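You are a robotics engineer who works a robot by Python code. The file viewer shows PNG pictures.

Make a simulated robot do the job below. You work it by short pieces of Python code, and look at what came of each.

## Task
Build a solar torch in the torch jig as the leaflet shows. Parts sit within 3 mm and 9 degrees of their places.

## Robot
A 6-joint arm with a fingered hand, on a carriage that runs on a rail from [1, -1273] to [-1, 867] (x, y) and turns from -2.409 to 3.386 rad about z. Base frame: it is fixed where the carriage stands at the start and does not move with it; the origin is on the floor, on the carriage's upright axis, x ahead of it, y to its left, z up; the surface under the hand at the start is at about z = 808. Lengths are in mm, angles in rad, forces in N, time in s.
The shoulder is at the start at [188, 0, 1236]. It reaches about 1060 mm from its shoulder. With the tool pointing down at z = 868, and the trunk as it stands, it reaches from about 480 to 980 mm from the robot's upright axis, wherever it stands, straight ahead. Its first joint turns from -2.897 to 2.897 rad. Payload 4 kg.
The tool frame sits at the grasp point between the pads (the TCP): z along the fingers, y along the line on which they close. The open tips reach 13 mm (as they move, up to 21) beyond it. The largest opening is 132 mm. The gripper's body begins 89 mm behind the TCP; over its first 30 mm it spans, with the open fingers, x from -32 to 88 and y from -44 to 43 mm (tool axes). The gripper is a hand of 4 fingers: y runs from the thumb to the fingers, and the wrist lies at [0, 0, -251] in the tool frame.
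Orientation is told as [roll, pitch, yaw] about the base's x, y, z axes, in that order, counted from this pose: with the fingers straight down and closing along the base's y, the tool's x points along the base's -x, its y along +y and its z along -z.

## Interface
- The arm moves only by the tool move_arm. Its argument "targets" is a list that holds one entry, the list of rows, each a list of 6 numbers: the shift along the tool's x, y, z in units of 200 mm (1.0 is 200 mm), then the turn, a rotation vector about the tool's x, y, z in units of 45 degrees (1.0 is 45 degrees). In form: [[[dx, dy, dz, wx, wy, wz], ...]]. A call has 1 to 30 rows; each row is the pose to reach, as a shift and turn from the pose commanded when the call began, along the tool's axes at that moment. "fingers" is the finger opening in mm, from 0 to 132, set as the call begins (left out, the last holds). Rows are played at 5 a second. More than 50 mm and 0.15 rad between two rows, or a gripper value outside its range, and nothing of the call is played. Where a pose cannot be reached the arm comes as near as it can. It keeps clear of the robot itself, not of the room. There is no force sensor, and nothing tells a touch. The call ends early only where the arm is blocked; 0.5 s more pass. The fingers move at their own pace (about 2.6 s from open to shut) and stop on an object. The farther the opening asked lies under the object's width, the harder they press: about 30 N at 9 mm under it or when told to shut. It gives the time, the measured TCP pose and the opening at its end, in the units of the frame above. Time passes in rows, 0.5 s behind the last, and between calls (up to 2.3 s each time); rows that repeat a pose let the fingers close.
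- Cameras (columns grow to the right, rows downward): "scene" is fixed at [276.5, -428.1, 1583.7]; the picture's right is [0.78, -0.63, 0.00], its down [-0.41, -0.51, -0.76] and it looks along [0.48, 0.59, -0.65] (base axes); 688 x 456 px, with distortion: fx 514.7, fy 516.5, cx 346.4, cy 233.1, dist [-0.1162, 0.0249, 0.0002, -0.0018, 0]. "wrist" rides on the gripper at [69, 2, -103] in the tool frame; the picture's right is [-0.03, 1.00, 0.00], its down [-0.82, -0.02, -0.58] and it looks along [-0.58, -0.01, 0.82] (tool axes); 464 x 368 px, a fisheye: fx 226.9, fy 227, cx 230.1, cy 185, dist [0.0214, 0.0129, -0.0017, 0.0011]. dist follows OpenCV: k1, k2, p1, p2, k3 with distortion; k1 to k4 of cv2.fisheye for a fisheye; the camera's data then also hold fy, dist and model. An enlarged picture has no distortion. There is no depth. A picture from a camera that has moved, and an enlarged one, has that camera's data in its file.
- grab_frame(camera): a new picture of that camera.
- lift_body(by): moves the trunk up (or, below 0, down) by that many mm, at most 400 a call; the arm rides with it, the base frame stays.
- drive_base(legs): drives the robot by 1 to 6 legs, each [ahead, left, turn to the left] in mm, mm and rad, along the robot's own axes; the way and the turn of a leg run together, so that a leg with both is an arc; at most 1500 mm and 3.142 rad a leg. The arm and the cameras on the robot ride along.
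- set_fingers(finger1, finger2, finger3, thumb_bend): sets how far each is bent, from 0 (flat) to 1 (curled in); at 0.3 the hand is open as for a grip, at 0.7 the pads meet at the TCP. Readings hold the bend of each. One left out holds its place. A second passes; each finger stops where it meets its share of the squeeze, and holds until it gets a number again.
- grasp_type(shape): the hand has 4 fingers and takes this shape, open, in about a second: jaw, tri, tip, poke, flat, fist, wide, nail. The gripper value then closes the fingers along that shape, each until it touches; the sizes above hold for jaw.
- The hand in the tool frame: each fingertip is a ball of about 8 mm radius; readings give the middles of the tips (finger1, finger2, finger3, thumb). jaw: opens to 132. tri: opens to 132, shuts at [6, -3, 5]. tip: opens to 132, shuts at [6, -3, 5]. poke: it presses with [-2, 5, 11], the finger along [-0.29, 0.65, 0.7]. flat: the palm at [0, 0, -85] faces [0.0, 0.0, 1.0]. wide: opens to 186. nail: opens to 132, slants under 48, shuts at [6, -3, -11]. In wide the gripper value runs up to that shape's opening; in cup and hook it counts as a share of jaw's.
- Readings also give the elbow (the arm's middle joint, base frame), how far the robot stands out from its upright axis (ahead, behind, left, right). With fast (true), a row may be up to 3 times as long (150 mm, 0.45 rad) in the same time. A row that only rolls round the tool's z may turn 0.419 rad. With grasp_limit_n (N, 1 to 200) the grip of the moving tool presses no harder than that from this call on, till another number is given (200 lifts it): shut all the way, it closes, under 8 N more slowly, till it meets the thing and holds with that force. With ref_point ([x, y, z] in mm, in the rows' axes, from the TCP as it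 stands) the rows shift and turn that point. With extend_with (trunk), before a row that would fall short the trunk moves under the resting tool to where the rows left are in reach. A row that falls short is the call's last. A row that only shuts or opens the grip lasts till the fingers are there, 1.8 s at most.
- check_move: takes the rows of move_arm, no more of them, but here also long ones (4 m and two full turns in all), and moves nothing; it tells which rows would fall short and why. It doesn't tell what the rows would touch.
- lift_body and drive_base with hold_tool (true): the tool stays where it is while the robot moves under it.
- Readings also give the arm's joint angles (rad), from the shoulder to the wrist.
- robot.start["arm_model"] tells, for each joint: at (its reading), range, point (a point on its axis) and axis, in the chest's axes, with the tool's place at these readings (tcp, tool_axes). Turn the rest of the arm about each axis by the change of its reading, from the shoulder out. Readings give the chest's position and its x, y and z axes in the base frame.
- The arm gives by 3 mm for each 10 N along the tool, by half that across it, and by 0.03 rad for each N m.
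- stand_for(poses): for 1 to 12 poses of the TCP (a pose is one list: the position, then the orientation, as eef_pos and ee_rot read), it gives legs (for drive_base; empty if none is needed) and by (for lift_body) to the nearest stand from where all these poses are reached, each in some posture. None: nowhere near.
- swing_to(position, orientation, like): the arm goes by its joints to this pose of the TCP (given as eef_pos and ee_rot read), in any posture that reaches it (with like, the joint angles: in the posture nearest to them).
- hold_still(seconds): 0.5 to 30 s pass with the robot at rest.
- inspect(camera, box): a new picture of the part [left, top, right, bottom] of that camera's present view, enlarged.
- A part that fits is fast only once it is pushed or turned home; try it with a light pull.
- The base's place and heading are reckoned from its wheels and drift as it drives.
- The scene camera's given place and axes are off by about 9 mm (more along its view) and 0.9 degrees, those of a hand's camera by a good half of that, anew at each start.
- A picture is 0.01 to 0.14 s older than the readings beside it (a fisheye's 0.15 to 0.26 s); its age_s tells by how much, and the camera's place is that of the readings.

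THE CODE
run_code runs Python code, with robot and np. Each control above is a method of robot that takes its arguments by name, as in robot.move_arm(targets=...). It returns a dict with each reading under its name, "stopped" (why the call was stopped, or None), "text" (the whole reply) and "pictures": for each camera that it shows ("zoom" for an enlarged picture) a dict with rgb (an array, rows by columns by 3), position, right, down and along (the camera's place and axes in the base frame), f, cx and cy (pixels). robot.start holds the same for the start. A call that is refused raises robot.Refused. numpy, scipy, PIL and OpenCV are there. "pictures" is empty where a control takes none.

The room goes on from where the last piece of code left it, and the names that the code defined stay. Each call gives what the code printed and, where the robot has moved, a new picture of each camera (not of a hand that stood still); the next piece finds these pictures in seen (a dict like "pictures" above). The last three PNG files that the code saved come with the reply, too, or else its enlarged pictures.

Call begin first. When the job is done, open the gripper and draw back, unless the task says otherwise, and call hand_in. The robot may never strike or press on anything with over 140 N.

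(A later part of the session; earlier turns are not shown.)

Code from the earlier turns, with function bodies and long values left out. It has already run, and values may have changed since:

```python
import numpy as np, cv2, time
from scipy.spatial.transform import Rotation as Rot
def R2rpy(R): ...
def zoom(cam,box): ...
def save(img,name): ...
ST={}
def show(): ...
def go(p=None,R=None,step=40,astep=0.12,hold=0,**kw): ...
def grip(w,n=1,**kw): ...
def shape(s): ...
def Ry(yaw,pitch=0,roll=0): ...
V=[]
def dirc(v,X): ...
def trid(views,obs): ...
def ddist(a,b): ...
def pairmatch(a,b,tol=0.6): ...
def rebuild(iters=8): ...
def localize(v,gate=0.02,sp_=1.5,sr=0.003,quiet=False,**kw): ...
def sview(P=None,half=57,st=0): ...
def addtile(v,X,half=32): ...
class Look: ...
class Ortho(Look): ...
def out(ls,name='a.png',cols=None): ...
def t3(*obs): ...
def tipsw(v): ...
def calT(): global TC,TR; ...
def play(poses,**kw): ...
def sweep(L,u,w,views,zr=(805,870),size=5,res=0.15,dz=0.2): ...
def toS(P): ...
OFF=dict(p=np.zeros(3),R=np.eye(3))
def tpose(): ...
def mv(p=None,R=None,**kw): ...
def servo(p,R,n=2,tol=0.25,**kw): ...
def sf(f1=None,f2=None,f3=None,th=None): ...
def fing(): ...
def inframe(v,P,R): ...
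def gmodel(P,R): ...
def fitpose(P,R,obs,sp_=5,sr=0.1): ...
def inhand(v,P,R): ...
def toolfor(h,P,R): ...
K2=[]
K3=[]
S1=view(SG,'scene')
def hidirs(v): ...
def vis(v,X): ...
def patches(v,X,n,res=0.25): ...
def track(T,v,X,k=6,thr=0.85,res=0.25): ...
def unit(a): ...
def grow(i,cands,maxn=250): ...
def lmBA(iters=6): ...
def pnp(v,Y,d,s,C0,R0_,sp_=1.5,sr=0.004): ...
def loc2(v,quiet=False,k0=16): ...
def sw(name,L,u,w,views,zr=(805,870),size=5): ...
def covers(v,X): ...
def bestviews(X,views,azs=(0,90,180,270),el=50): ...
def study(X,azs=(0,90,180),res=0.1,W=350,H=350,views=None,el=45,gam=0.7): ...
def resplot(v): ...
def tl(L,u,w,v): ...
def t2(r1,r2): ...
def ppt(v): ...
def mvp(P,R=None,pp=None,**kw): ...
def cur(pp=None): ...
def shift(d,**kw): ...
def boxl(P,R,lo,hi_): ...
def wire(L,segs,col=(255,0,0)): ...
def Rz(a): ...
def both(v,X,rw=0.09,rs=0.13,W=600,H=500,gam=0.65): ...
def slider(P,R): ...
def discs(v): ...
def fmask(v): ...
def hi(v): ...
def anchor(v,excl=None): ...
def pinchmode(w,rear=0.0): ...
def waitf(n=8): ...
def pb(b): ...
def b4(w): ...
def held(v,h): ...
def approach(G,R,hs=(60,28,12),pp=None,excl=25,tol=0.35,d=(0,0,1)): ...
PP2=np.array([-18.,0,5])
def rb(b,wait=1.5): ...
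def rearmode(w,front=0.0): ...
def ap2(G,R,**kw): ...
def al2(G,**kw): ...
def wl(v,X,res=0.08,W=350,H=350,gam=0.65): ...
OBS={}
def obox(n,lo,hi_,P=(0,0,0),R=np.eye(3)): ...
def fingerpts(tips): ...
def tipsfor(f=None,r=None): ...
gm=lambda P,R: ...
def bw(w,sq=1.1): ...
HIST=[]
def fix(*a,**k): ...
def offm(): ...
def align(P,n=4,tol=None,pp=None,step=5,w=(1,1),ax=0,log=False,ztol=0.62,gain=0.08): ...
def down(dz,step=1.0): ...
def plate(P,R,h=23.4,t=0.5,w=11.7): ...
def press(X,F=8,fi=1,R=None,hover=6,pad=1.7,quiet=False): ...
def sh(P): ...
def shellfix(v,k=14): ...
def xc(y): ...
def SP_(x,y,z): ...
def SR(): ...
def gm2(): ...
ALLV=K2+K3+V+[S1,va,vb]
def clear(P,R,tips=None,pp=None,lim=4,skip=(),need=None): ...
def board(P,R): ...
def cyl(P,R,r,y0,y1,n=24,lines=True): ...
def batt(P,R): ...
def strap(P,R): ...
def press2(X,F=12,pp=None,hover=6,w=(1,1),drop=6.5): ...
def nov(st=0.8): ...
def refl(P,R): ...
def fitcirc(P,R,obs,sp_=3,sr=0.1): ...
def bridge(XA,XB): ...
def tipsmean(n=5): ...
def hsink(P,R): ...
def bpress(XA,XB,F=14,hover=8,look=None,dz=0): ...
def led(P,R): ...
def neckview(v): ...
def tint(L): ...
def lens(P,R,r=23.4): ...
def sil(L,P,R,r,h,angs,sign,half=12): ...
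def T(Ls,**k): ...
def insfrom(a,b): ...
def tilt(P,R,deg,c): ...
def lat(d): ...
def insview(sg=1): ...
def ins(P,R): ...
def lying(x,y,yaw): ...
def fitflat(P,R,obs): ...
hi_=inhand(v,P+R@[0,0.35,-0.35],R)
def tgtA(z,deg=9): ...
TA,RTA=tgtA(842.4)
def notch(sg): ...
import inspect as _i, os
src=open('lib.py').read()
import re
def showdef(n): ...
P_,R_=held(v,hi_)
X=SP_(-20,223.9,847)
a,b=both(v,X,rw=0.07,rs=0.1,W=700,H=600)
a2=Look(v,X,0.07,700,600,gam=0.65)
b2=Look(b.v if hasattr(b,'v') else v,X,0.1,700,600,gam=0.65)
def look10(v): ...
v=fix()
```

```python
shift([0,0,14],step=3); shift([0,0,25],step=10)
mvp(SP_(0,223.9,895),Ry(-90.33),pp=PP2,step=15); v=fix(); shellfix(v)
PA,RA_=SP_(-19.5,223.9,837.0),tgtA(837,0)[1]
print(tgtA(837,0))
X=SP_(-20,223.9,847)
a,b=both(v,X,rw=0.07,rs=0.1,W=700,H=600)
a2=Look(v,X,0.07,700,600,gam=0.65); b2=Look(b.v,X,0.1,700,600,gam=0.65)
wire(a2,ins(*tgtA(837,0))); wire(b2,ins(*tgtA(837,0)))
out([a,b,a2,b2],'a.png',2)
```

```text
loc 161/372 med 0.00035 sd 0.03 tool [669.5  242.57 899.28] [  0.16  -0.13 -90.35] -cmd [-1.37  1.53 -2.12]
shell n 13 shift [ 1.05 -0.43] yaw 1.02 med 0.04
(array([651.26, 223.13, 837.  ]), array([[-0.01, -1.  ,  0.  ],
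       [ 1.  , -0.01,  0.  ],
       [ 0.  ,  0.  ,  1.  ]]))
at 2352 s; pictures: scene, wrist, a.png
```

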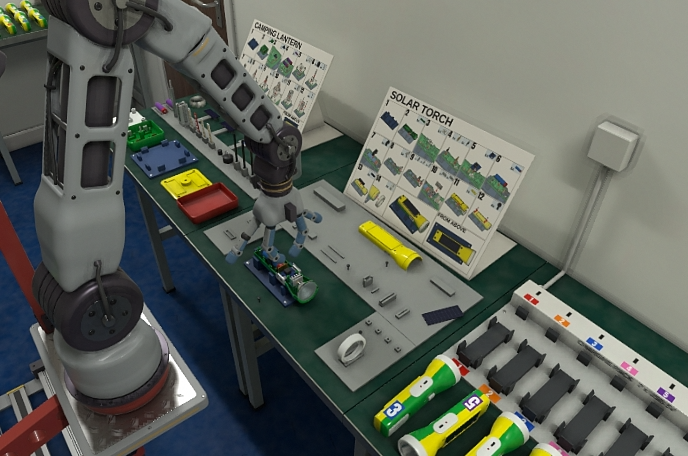

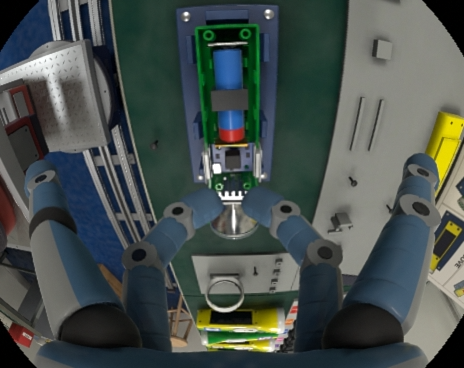

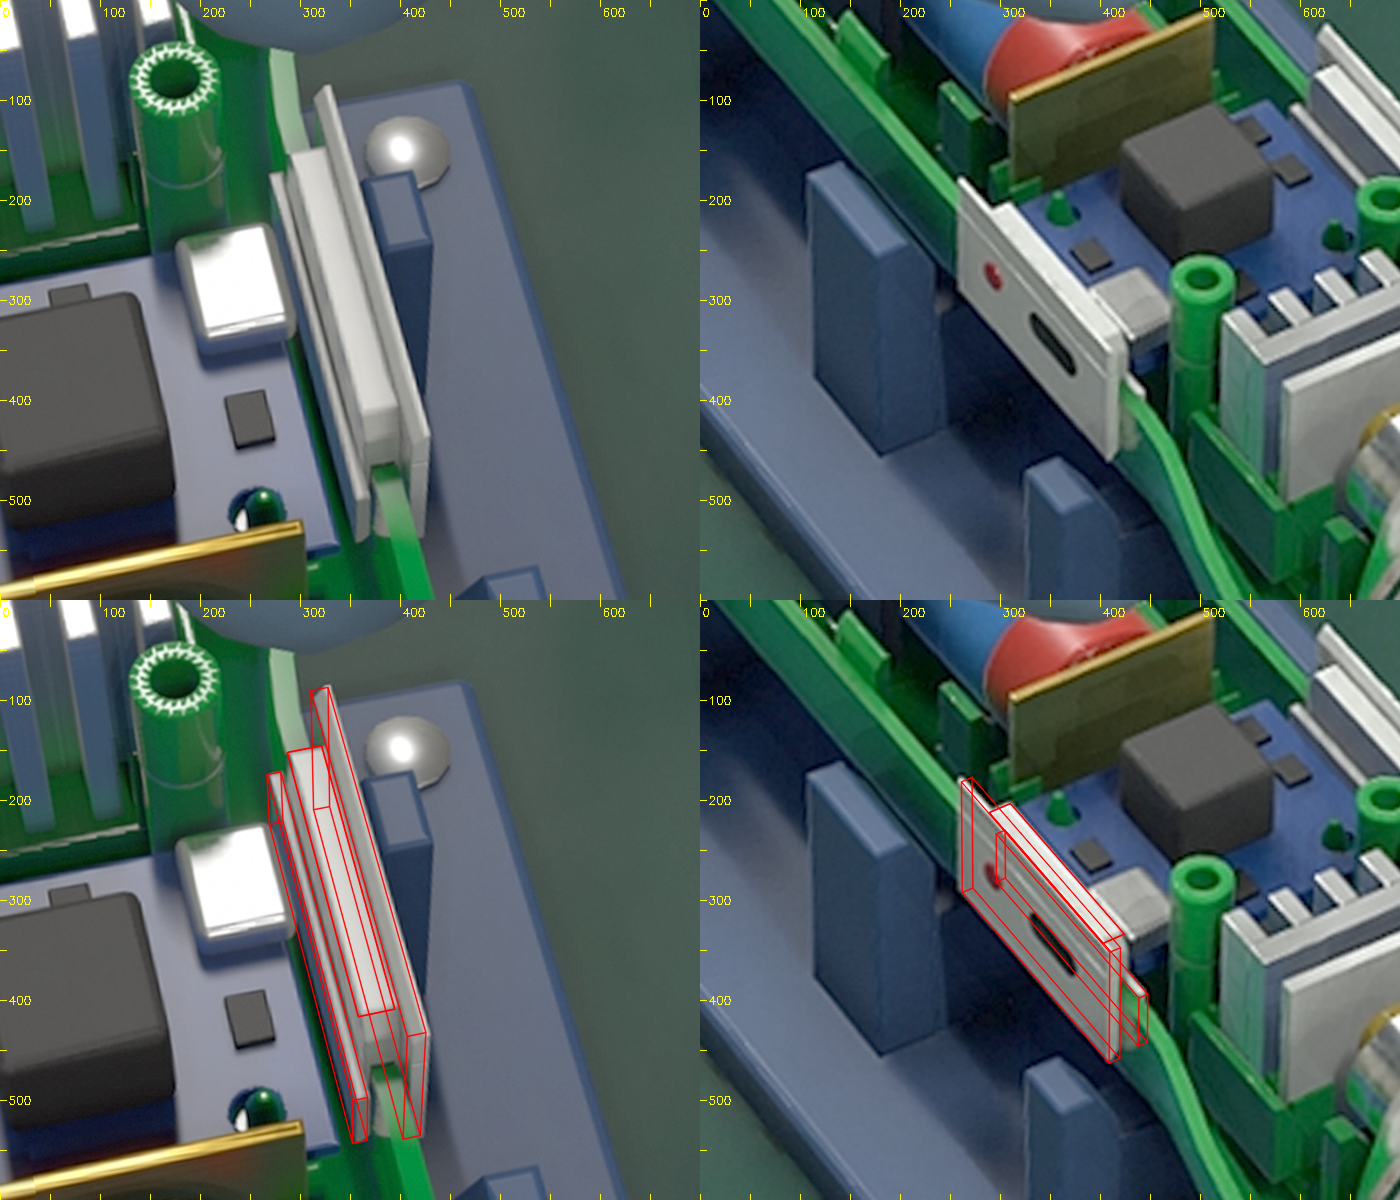

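```python
rb(0.7-25/335.,1.2); waitf(); fing()
M=SP_(0,224.5,852.7)
clear(M+[0,0,4],Ry(-90+0.7),pp=PP2,lim=3)
mvp(M+[0,0,22],Ry(-90+0.7),pp=PP2,step=10); v=align(M+[0,0,6.5+6],pp=PP2,n=3,step=5)
X=SP_(0,223.9,850)
a,b=both(v,X,rw=0.12,rs=0.15,W=700,H=600); out([a,b])
```

```text
tips [[17.8, 103.9, -14.4], [-18.2, 21.3, 4.0], [-17.9, -21.3, 5.2], [18.3, -105.6, -13.5]] bend [0.0, 0.62, 0.62, 0.14] open 193.4
tips [[17.8, 103.9, -14.4], [-18.2, 21.3, 4.0], [-17.9, -21.3, 5.2], [18.3, -105.6, -13.5]] bend [0.0, 0.62, 0.62, 0.14] open 193.4
clear: ['sh_usb-f3tip 2.3', 'insBin-f2tip -3.2']
align n 74 err [-0.2  -0.11 -0.6 ] rpy [  0.11  -0.07 -89.32]
at 2360 s; pictures: scene, wrist, a.png
```

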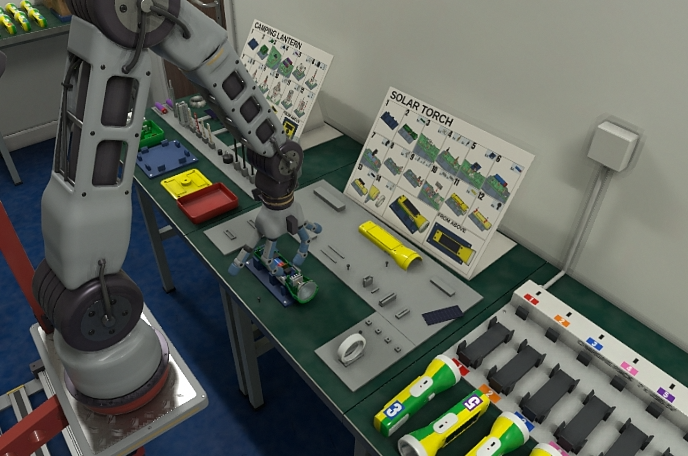

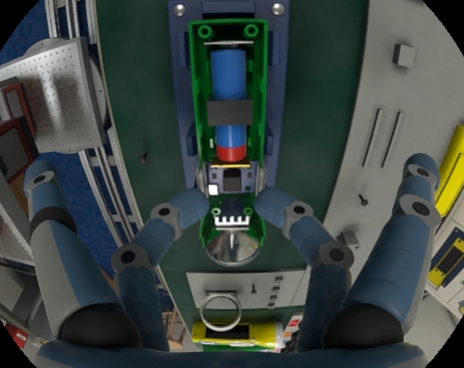

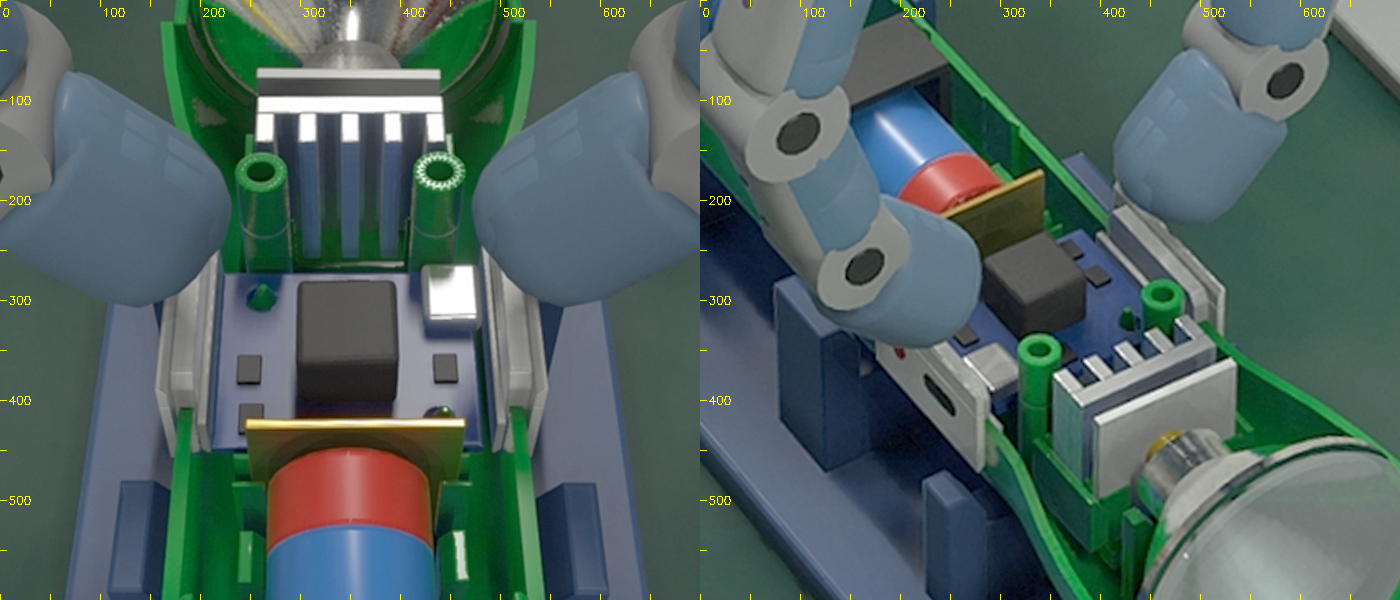

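```python
c=ST['cp'].copy(); o=dict(OFF); n=len(HIST)
down(cur(PP2)[2]-M[2]-6.5+0.3*20,step=1.5); v=fix(quiet=True); fing()
print('top %.1f give %.1f'%(cur(PP2)[2]-6.5-M[2],v['tp'][2]-v['cp'][2]-o['p'][2]),np.degrees(R2rpy(v['tR'])))
a,b=both(v,X,rw=0.12,rs=0.15,W=700,H=600)
go(c,step=2); OFF.update(o); del HIST[n:]
shift([0,0,40],step=15); v=fix(); shellfix(v)
a2,b2=both(v,X,rw=0.12,rs=0.15,W=700,H=600)
wire(a2,ins(*tgtA(837,0))); wire(b2,ins(*tgtA(837,0))); a2.dots(gm2()); b2.dots(gm2())
out([a,b,a2,b2],'a.png',2)
```

```text
tips [[17.8, 103.9, -14.4], [-17.7, 20.2, 4.0], [-18.4, -19.7, 5.0], [18.3, -105.6, -13.5]] bend [0.0, 0.63, 0.63, 0.14] open 193.4
top -3.0 give 2.9 [  0.54  -0.39 -89.3 ]
loc 177/387 med 0.00033 sd 0.03 tool [670.68 242.21 908.87] [  0.09  -0.13 -89.32] -cmd [-1.23  1.32 -2.33]
shell n 13 shift [ 0.97 -0.43] yaw 0.97 med 0.03
at 2366 s; pictures: scene, wrist, a.png
```

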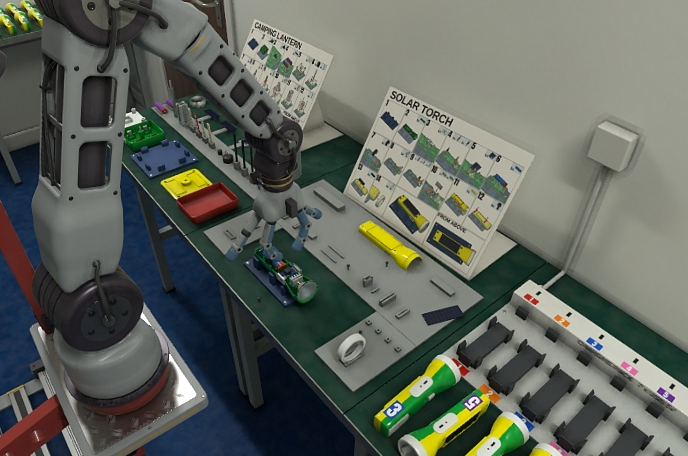

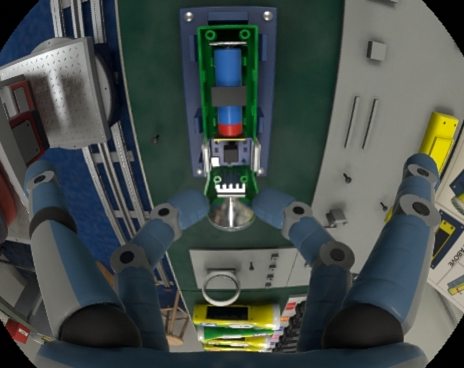

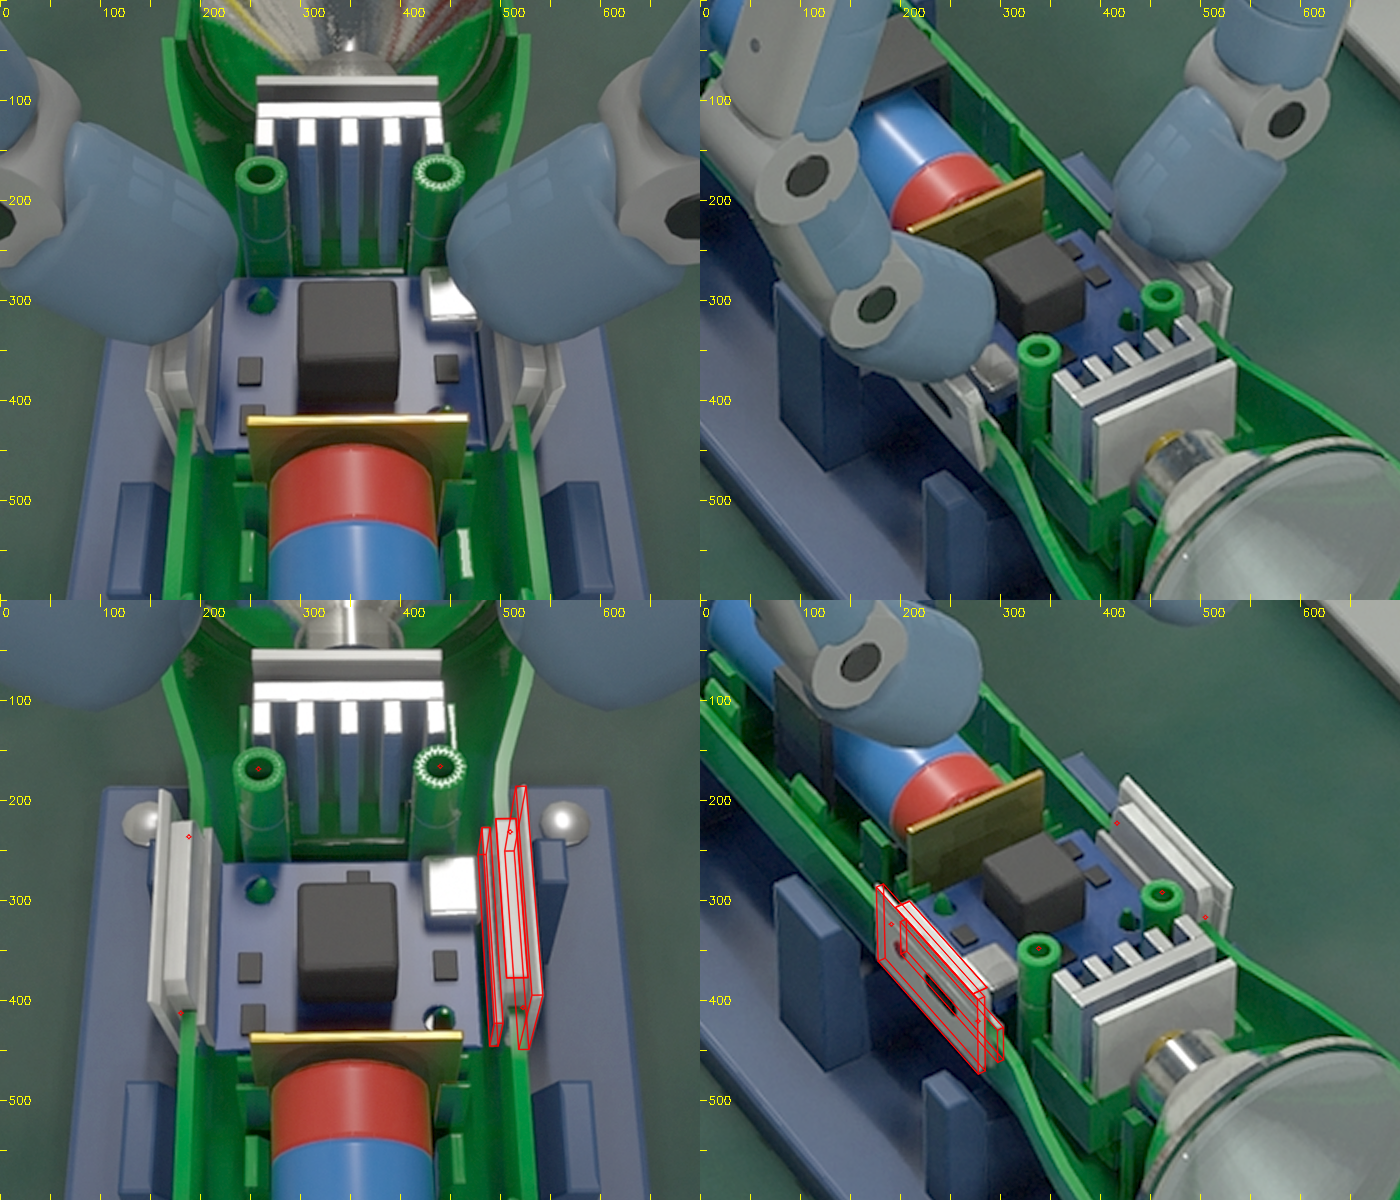

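```python
shift([0,0,50],step=25); shape('jaw')
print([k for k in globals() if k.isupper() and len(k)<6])
z1=zoom('scene',[345,160,435,260]); z2=zoom('scene',[410,175,510,285]); z3=zoom('scene',[350,210,435,280])
save(z1['rgb'],'a.png'); save(z2['rgb'],'b.png'); save(z3['rgb'],'c.png'); print(os.listdir('pics')[:10], len(os.listdir('pics')))
```

```text
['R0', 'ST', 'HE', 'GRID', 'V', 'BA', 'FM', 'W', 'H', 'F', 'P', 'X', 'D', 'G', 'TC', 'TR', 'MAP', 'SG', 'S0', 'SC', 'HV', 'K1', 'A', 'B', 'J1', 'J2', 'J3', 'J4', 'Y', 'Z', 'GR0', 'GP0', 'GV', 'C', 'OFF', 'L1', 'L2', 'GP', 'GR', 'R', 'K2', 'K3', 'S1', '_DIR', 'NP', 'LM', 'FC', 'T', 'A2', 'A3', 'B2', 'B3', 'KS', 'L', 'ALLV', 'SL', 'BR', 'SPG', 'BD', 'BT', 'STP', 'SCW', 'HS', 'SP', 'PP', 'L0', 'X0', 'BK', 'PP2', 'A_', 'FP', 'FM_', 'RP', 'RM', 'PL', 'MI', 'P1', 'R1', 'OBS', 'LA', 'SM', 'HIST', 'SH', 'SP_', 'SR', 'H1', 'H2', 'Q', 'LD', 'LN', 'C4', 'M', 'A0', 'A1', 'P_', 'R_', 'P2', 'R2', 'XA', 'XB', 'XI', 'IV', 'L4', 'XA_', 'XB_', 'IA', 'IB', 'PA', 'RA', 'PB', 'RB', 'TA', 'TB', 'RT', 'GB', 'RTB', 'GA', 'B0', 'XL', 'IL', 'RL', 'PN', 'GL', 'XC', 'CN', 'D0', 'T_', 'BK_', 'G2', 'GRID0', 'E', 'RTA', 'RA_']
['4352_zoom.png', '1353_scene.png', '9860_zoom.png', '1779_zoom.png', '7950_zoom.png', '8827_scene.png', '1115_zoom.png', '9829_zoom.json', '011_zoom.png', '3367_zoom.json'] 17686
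at 2368 s; pictures: scene, wrist, a.png, b.png, c.png
```

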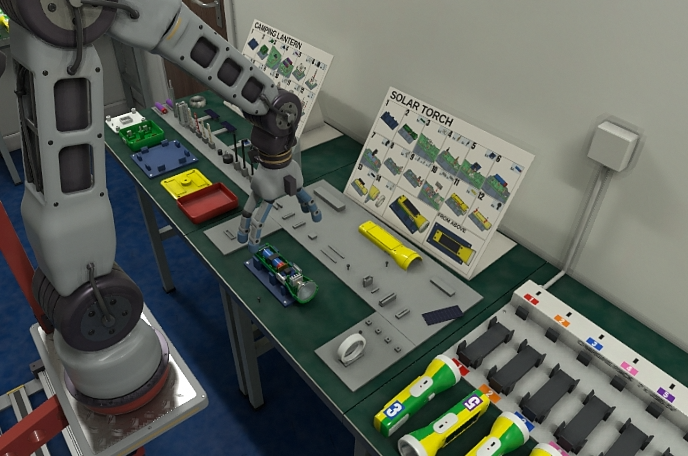

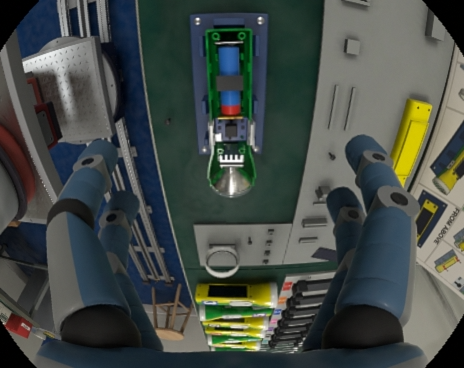

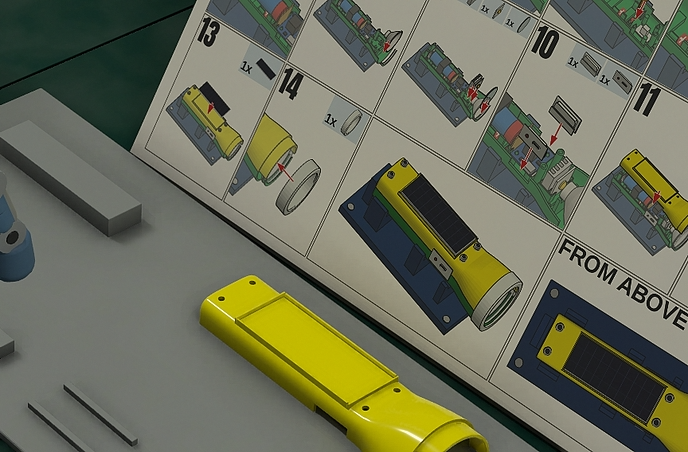

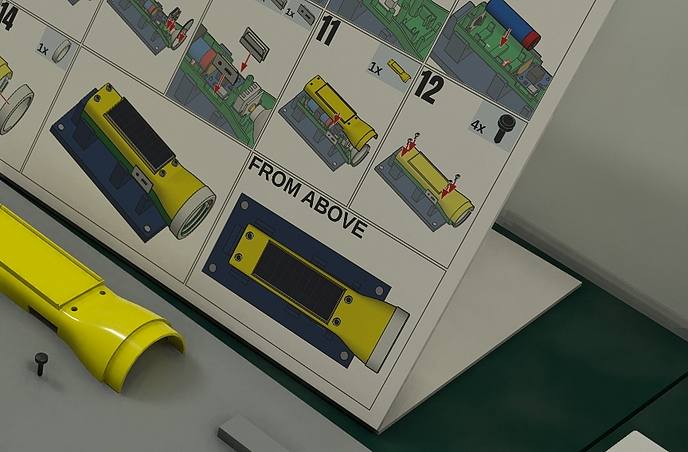

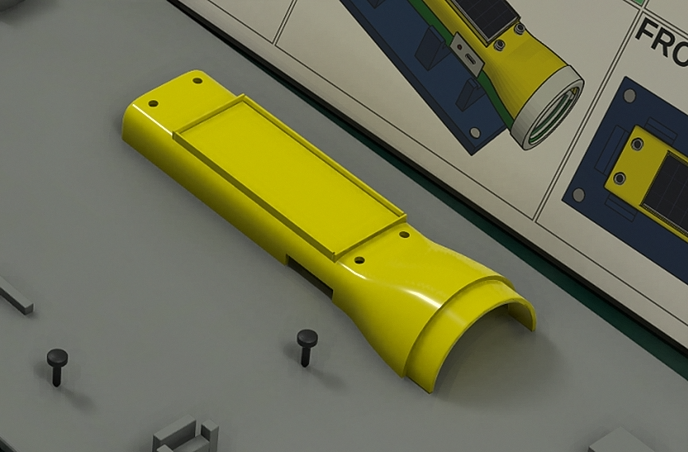

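```python
for k,(P_,R_,lo,h) in OBS.items(): print(k,P_,lo,h, '' if np.allclose(R_,np.eye(3)) else np.degrees(Rot.from_matrix(R_).as_rotvec()))
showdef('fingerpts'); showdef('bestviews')
print(len(ALLV),len(K2),len(K3),len(V))
```

```text
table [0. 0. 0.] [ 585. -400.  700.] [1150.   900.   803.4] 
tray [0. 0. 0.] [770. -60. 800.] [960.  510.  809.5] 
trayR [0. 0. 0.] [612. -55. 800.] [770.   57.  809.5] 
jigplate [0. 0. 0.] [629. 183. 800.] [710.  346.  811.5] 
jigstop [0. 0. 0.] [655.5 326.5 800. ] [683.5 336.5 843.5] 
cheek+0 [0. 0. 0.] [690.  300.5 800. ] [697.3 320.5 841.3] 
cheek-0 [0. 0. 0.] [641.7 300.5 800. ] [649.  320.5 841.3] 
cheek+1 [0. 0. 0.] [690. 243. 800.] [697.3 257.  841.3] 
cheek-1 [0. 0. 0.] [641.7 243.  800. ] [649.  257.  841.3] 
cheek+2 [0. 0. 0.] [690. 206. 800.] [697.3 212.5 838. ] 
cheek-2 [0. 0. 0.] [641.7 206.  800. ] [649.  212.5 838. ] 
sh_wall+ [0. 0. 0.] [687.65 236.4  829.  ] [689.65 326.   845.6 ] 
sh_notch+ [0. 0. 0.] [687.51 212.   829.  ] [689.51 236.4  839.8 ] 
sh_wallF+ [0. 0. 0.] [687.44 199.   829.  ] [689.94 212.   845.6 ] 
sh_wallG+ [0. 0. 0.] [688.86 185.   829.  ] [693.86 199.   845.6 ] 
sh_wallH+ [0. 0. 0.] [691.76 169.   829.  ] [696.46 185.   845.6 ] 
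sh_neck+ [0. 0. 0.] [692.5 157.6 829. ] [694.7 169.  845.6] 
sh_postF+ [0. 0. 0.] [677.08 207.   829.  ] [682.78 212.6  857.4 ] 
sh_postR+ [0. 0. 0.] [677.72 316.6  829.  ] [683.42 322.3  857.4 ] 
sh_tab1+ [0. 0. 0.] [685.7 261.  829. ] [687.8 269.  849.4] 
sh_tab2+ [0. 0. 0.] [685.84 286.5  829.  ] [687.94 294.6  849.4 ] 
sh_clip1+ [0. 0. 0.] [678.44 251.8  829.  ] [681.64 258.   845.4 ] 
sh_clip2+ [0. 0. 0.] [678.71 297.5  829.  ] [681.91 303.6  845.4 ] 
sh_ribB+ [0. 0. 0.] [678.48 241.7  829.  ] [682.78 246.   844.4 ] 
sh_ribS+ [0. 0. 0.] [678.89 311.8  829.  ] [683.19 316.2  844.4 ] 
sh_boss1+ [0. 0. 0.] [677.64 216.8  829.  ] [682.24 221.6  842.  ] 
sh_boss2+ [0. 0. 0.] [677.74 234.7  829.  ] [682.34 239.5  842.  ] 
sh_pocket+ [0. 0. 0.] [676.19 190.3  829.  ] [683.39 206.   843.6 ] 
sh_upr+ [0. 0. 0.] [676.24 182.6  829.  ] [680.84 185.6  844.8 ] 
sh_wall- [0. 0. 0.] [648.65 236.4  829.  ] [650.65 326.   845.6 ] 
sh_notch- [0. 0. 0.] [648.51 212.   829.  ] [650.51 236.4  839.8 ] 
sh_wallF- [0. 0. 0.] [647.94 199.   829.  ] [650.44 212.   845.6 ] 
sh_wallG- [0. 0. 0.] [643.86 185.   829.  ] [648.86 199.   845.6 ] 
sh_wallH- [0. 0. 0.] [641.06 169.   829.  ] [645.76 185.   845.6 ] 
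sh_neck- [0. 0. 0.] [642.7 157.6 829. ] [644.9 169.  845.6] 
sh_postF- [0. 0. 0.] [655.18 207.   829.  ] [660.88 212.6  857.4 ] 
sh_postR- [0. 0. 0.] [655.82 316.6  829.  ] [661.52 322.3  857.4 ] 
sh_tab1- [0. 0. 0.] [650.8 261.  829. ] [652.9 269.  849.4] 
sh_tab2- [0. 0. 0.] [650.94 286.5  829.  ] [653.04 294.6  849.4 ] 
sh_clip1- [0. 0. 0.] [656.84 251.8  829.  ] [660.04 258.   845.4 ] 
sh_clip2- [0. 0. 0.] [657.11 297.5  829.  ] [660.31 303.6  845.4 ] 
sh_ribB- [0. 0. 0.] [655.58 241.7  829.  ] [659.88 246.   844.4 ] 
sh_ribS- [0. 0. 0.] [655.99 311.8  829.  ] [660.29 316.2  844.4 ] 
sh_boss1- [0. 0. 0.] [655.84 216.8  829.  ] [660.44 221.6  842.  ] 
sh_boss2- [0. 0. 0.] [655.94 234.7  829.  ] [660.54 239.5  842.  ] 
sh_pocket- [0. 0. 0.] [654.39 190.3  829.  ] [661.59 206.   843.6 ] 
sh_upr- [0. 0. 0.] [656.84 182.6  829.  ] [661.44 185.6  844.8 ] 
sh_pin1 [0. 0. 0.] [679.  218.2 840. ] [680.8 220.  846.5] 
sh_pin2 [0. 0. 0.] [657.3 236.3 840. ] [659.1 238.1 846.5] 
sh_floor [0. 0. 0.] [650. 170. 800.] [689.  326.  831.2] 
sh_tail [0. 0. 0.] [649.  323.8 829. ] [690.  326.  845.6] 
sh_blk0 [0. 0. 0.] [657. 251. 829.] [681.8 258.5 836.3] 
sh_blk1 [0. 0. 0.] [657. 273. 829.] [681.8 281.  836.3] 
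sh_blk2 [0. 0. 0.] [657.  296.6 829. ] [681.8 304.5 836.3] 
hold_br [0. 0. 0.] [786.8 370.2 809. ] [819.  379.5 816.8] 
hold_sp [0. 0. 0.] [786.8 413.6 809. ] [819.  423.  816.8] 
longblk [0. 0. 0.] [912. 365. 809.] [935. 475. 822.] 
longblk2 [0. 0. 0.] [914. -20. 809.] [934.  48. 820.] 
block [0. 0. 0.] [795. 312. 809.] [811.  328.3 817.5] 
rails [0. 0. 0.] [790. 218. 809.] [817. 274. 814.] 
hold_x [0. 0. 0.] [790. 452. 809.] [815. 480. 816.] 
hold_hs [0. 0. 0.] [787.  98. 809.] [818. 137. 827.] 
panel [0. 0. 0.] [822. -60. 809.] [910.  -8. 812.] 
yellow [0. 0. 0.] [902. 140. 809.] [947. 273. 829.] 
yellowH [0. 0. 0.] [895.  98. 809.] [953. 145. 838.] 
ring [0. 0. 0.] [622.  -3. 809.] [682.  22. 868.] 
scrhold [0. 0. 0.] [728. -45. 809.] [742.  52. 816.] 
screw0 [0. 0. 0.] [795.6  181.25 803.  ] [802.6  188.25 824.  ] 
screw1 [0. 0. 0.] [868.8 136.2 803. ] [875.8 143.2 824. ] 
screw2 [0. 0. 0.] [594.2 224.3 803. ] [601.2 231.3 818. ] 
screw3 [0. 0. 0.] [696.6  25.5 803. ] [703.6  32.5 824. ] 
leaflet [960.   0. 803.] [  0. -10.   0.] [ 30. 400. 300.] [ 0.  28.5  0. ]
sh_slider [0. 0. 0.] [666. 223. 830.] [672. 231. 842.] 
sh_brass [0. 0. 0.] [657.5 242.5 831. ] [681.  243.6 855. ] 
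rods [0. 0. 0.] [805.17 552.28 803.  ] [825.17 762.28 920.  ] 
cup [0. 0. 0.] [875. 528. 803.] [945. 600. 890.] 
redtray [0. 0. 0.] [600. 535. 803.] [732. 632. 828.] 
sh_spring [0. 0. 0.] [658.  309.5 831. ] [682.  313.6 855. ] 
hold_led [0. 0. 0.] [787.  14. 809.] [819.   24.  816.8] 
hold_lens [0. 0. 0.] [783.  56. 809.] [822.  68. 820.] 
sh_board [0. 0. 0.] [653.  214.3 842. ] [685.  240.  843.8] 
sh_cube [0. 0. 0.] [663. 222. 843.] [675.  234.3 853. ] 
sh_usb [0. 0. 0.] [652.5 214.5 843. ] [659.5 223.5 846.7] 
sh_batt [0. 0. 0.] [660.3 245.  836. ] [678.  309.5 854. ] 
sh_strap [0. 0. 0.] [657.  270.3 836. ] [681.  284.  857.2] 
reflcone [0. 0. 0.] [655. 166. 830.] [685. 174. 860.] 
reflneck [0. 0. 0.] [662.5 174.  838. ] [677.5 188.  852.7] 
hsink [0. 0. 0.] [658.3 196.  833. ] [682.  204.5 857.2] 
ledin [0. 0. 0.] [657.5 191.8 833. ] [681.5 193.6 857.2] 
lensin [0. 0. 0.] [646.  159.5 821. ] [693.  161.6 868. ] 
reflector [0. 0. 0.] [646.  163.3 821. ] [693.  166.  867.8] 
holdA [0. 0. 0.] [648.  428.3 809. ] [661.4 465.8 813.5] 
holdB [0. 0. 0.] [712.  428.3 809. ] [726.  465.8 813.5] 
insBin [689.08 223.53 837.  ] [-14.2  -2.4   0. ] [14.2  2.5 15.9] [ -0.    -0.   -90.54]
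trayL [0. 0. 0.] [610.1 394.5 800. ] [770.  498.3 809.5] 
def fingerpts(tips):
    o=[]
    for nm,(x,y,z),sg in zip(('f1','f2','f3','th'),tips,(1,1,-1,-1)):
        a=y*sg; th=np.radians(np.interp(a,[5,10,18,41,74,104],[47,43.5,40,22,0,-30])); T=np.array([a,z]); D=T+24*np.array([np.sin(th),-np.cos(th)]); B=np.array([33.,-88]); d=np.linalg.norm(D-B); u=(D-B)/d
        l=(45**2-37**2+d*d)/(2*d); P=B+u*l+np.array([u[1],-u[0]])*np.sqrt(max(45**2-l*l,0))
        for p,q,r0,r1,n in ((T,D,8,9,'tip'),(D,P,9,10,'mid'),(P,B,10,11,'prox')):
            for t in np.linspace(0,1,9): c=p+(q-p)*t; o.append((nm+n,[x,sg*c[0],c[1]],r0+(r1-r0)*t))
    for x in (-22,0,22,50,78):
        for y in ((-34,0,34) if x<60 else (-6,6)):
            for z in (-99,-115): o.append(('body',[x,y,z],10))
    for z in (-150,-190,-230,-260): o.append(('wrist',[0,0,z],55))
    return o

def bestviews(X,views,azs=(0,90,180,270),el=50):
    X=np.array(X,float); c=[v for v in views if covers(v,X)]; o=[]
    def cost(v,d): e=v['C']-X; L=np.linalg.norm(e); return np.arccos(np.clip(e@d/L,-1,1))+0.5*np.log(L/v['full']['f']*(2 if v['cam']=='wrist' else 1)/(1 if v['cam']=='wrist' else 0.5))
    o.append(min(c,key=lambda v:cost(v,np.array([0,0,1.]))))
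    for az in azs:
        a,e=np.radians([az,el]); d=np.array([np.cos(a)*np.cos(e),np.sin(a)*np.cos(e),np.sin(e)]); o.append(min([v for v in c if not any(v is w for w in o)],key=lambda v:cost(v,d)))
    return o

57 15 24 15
at 2368 s; pictures: none, as the robot has not moved
```

```python
XY=np.array([925,185,825.])
Ls=study(XY,(0,90,180,270),0.3,700,500,views=K2+K3+V+[S1])
out(Ls,'a.png',2)
m=re.search(r'^class Look.*?(?=^\S)',src+'\nX',re.S|re.M); print(m.group(0) if m else None)
m=re.search(r'^class Ortho.*?(?=^\S)',src+'\nX',re.S|re.M); print(m.group(0) if m else None)
```

```text
cams [(-106, -23, 171), (-67, 87, 171), (-162, 212, 236), (-127, -11, 172), (-126, -41, 172)]
class Look:
    """virtual pinhole picture of view v, centred on X, res mm/px at X"""
    def __init__(s,v,X,res=0.12,W=600,H=500,up=(0,0,1),gam=0.75):
        s.v=v; s.X=np.array(X,float); d=s.X-v['C']; s.L=np.linalg.norm(d); s.n=d/s.L
        r=np.cross(s.n,up); s.a=r/np.linalg.norm(r); s.b=np.cross(s.n,s.a); s.res=res; s.W=W; s.H=H; s.gam=gam; s.draw()
    def draw(s):
        s.im=sample(s.v,planepts(s.X,s.a,s.b,s.res,s.W,s.H))[0]; s.im=np.ascontiguousarray((255*(s.im/255.)**s.gam).astype(np.uint8)); return s
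    def pt(s,u,w): return s.X+s.res*((u-(s.W-1)/2)*s.a+(w-(s.H-1)/2)*s.b)
    def ray(s,u,w): d=s.pt(u,w)-s.v['C']; return s.v['C'],d/np.linalg.norm(d)
    def on(s,u,w,val,ax=2):
        o,d=s.ray(u,w); return o+d*(val-o[ax])/d[ax]
    def px(s,P):
        P=np.atleast_2d(np.array(P,float)); d=P-s.v['C']; n=np.cross(s.a,s.b); q=s.v['C']+d*(((s.X-s.v['C'])@n)/(d@n))[:,None]-s.X
        return np.stack([q@s.a/s.res+(s.W-1)/2,q@s.b/s.res+(s.H-1)/2],1)
    def line(s,P,col=(255,0,0),closed=False):
        cv2.polylines(s.im,[np.round(s.px(P)*16).astype(np.int32)],closed,col,1,cv2.LINE_AA,4); return s
    def dots(s,P,col=(255,0,0),r=2):
        for q in s.px(P): cv2.circle(s.im,tuple(int(x) for x in np.round(q*16)),int(r*16),col,1,cv2.LINE_AA,4)
        return s
    def ball(s,P,rad,col=(255,0,0)):
        for X in np.atleast_2d(P): s.dots([X],col,rad/s.res*s.L/np.linalg.norm(X-s.v['C']))
        return s
    def ticks(s):
        im=s.im.copy()
        for u in range(0,s.W,50):
            cv2.line(im,(u,0),(u,6),(255,255,0)); cv2.line(im,(u,s.H-6),(u,s.H),(255,255,0))
            if u%100==0: cv2.putText(im,str(u),(u+2,16),0,0.38,(255,255,0))
        for w in range(0,s.H,50):
            cv2.line(im,(0,w),(6,w),(255,255,0))
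            if w%100==0 and w: cv2.putText(im,str(w),(8,w+4),0,0.38,(255,255,0))
        return im

class Ortho(Look):
    """picture on a plane through X with axes a (right), b (down)"""
    def __init__(s,v,X,res=0.12,W=600,H=500,a=(0,-1,0),b=(-1,0,0),gam=0.75):
        s.v=v; s.X=np.array(X,float); s.L=np.linalg.norm(s.X-v['C']); s.a=np.array(a,float); s.b=np.array(b,float); s.res=res; s.W=W; s.H=H; s.gam=gam; s.draw()
    def grid(s,step=10):
        im=s.im.copy(); ia=np.abs(s.a).argmax(); ib=np.abs(s.b).argmax()
        for ax,k in ((ia,0),(ib,1)):
            c=s.X[ax]
            for t in np.arange(np.floor(c/step)-60,np.floor(c/step)+60)*step:
                P=s.X.copy(); P[ax]=t; q=int(round(s.px(P)[0][k]))
                if k==0 and 0<=q<s.W: cv2.line(im,(q,0),(q,7),(255,255,0)); cv2.line(im,(q,s.H-7),(q,s.H),(255,255,0)); cv2.putText(im,'%d'%t,(q-10,18),0,0.36,(255,255,0))
                if k==1 and 0<=q<s.H: cv2.line(im,(0,q),(7,q),(255,255,0)); cv2.line(im,(s.W-7,q),(s.W,q),(255,255,0)); cv2.putText(im,'%d'%t,(9,q+4),0,0.36,(255,255,0))
        return im
    def ticks(s): return s.grid()
at 2368 s; pictures: a.png
```

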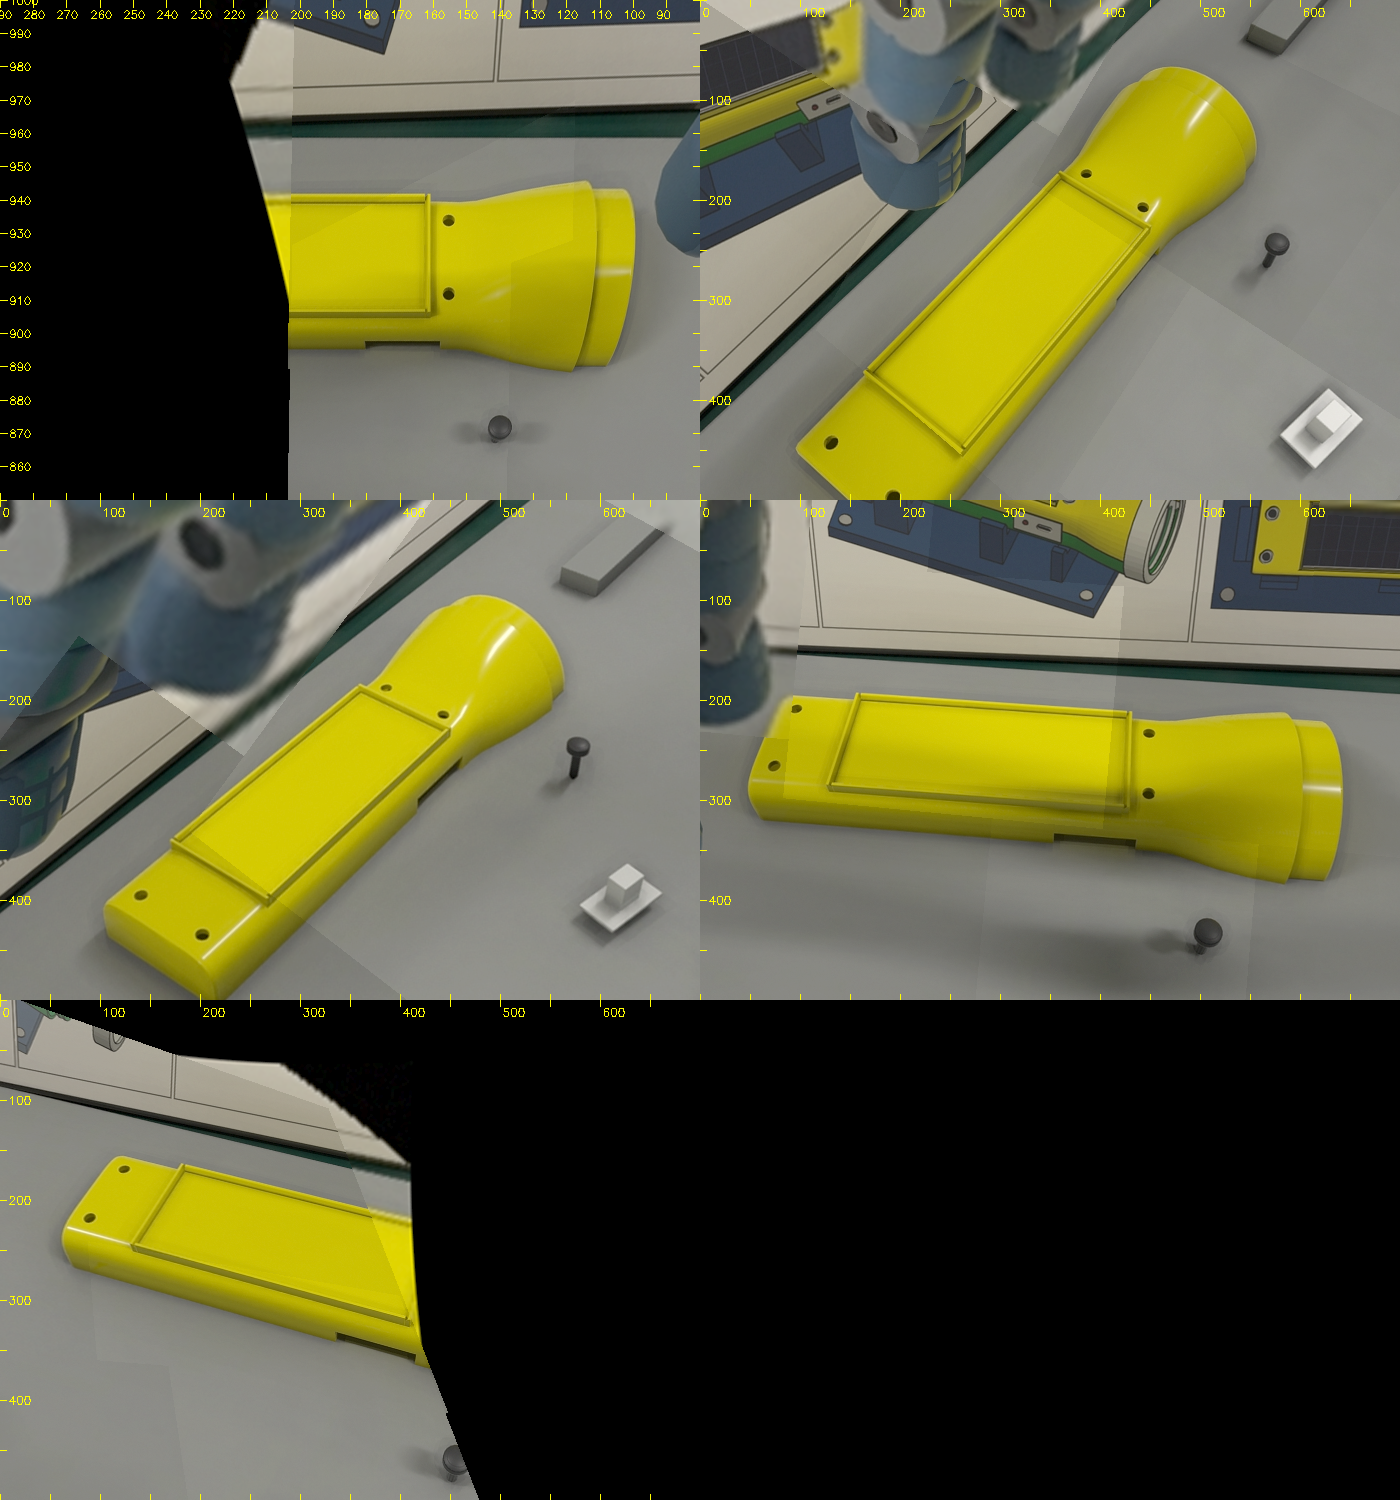

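```python
for nm,ob in dict(Fp=[(1,386,174),(2,386,188),(3,449,233)],Fm=[(1,443,207),(2,443,214),(3,448,293)],Rp=[(1,131,442),(2,141,395),(3,97,208),(4,124,169)],Rm=[(2,202,434),(3,74,266),(4,90,218)]).items():
    print(nm,*t3(*[(Ls[i],u,w) for i,u,w in ob]))
grip(64,6,grasp_limit_n=12); waitf()
for z in (930,820): clear([922,205,z],Ry(-90),tipsfor(64,64),lim=15)
mv([915,205,960],Ry(-90),step=35); v=fix(); YV=[v]
mv([918,205,900],Ry(-90),step=25); v=fix(); YV.append(v)
out([Ortho(v,[921,190,826],0.15,1300,600,gam=0.8)])
```

```text
Fp [933.04 155.46 825.96] [0.09 0.04 0.12]
Fm [911.11 155.61 826.39] [0.01 0.03 0.02]
Rp [932.96 264.82 826.07] [0.06 0.12 0.29 0.12]
Rm [911.15 264.82 825.94] [0.07 0.08 0.07]
clear: ok
clear: ['table-f1tip 3.6', 'tray-f3tip -2.5', 'yellow-f1tip 7.0', 'leaflet-f1tip -4.0']
loc 106/462 med 0.00067 sd 0.10 tool [912.32 204.06 958.16] [ -0.08  -0.05 -89.85] -cmd [-3.91  0.38 -4.17]
loc 49/268 med 0.00066 sd 0.09 tool [918.35 205.86 901.08] [  0.15   0.31 -90.35] -cmd [-3.55  1.24 -3.09]
at 2377 s; pictures: scene, wrist, a.png
```

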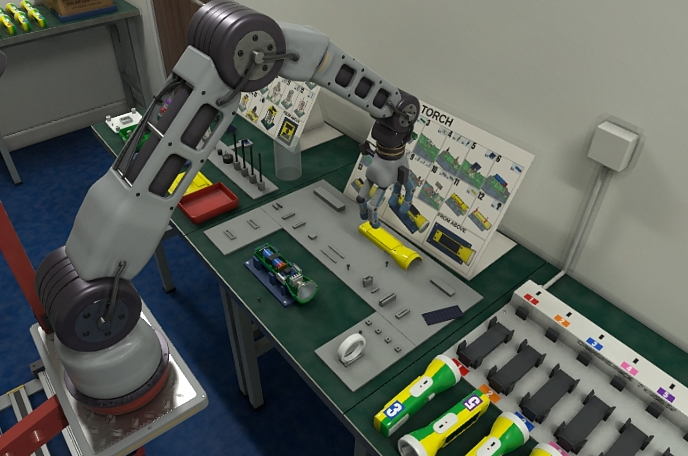

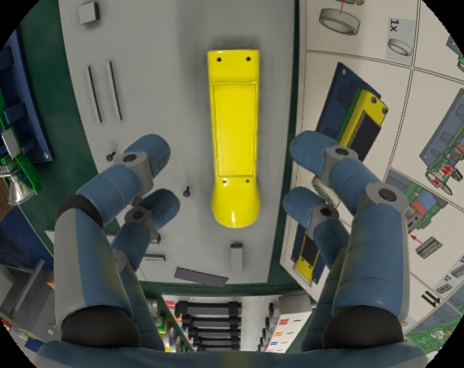

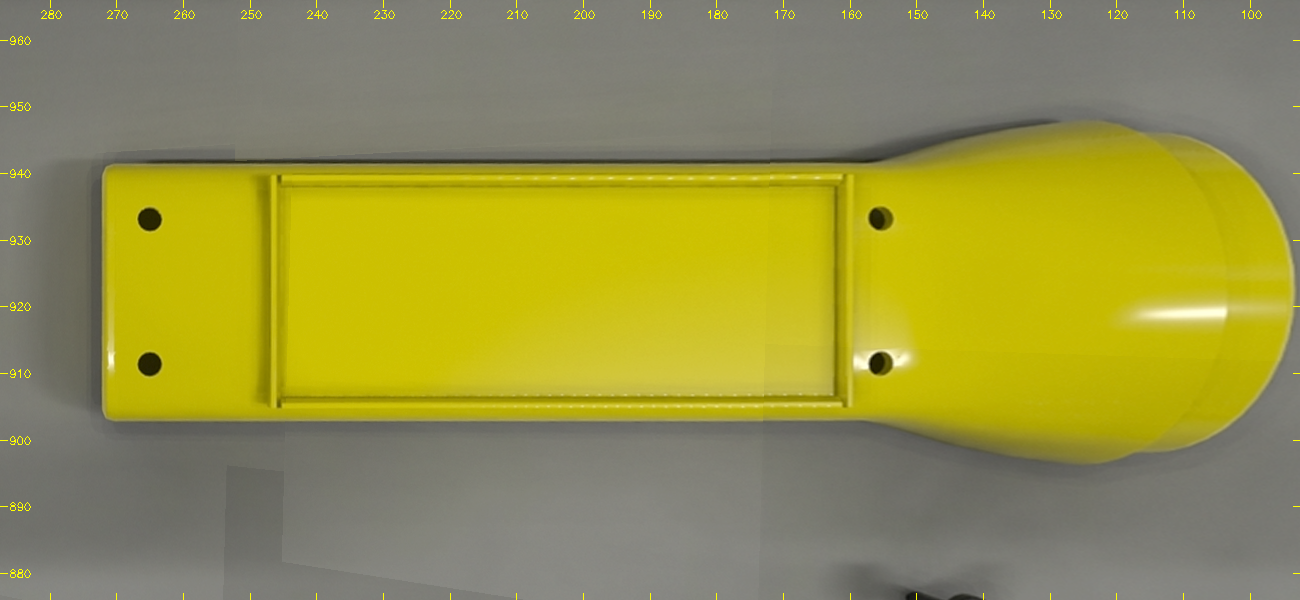

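```python
XLf=np.array([990,200,815.])
La=wl(v,XLf,0.2,650,600); Lb=Ls[3].v; Lb=Look(Lb,XLf,0.2,650,600); Lc=Look(YV[0],XLf,0.2,650,600); s=sview([XLf]); Ld=Look(s,XLf,0.2,650,600)
out([La,Lb,Lc,Ld],'a.png',2)
```

```text
at 2377 s; pictures: a.png
```

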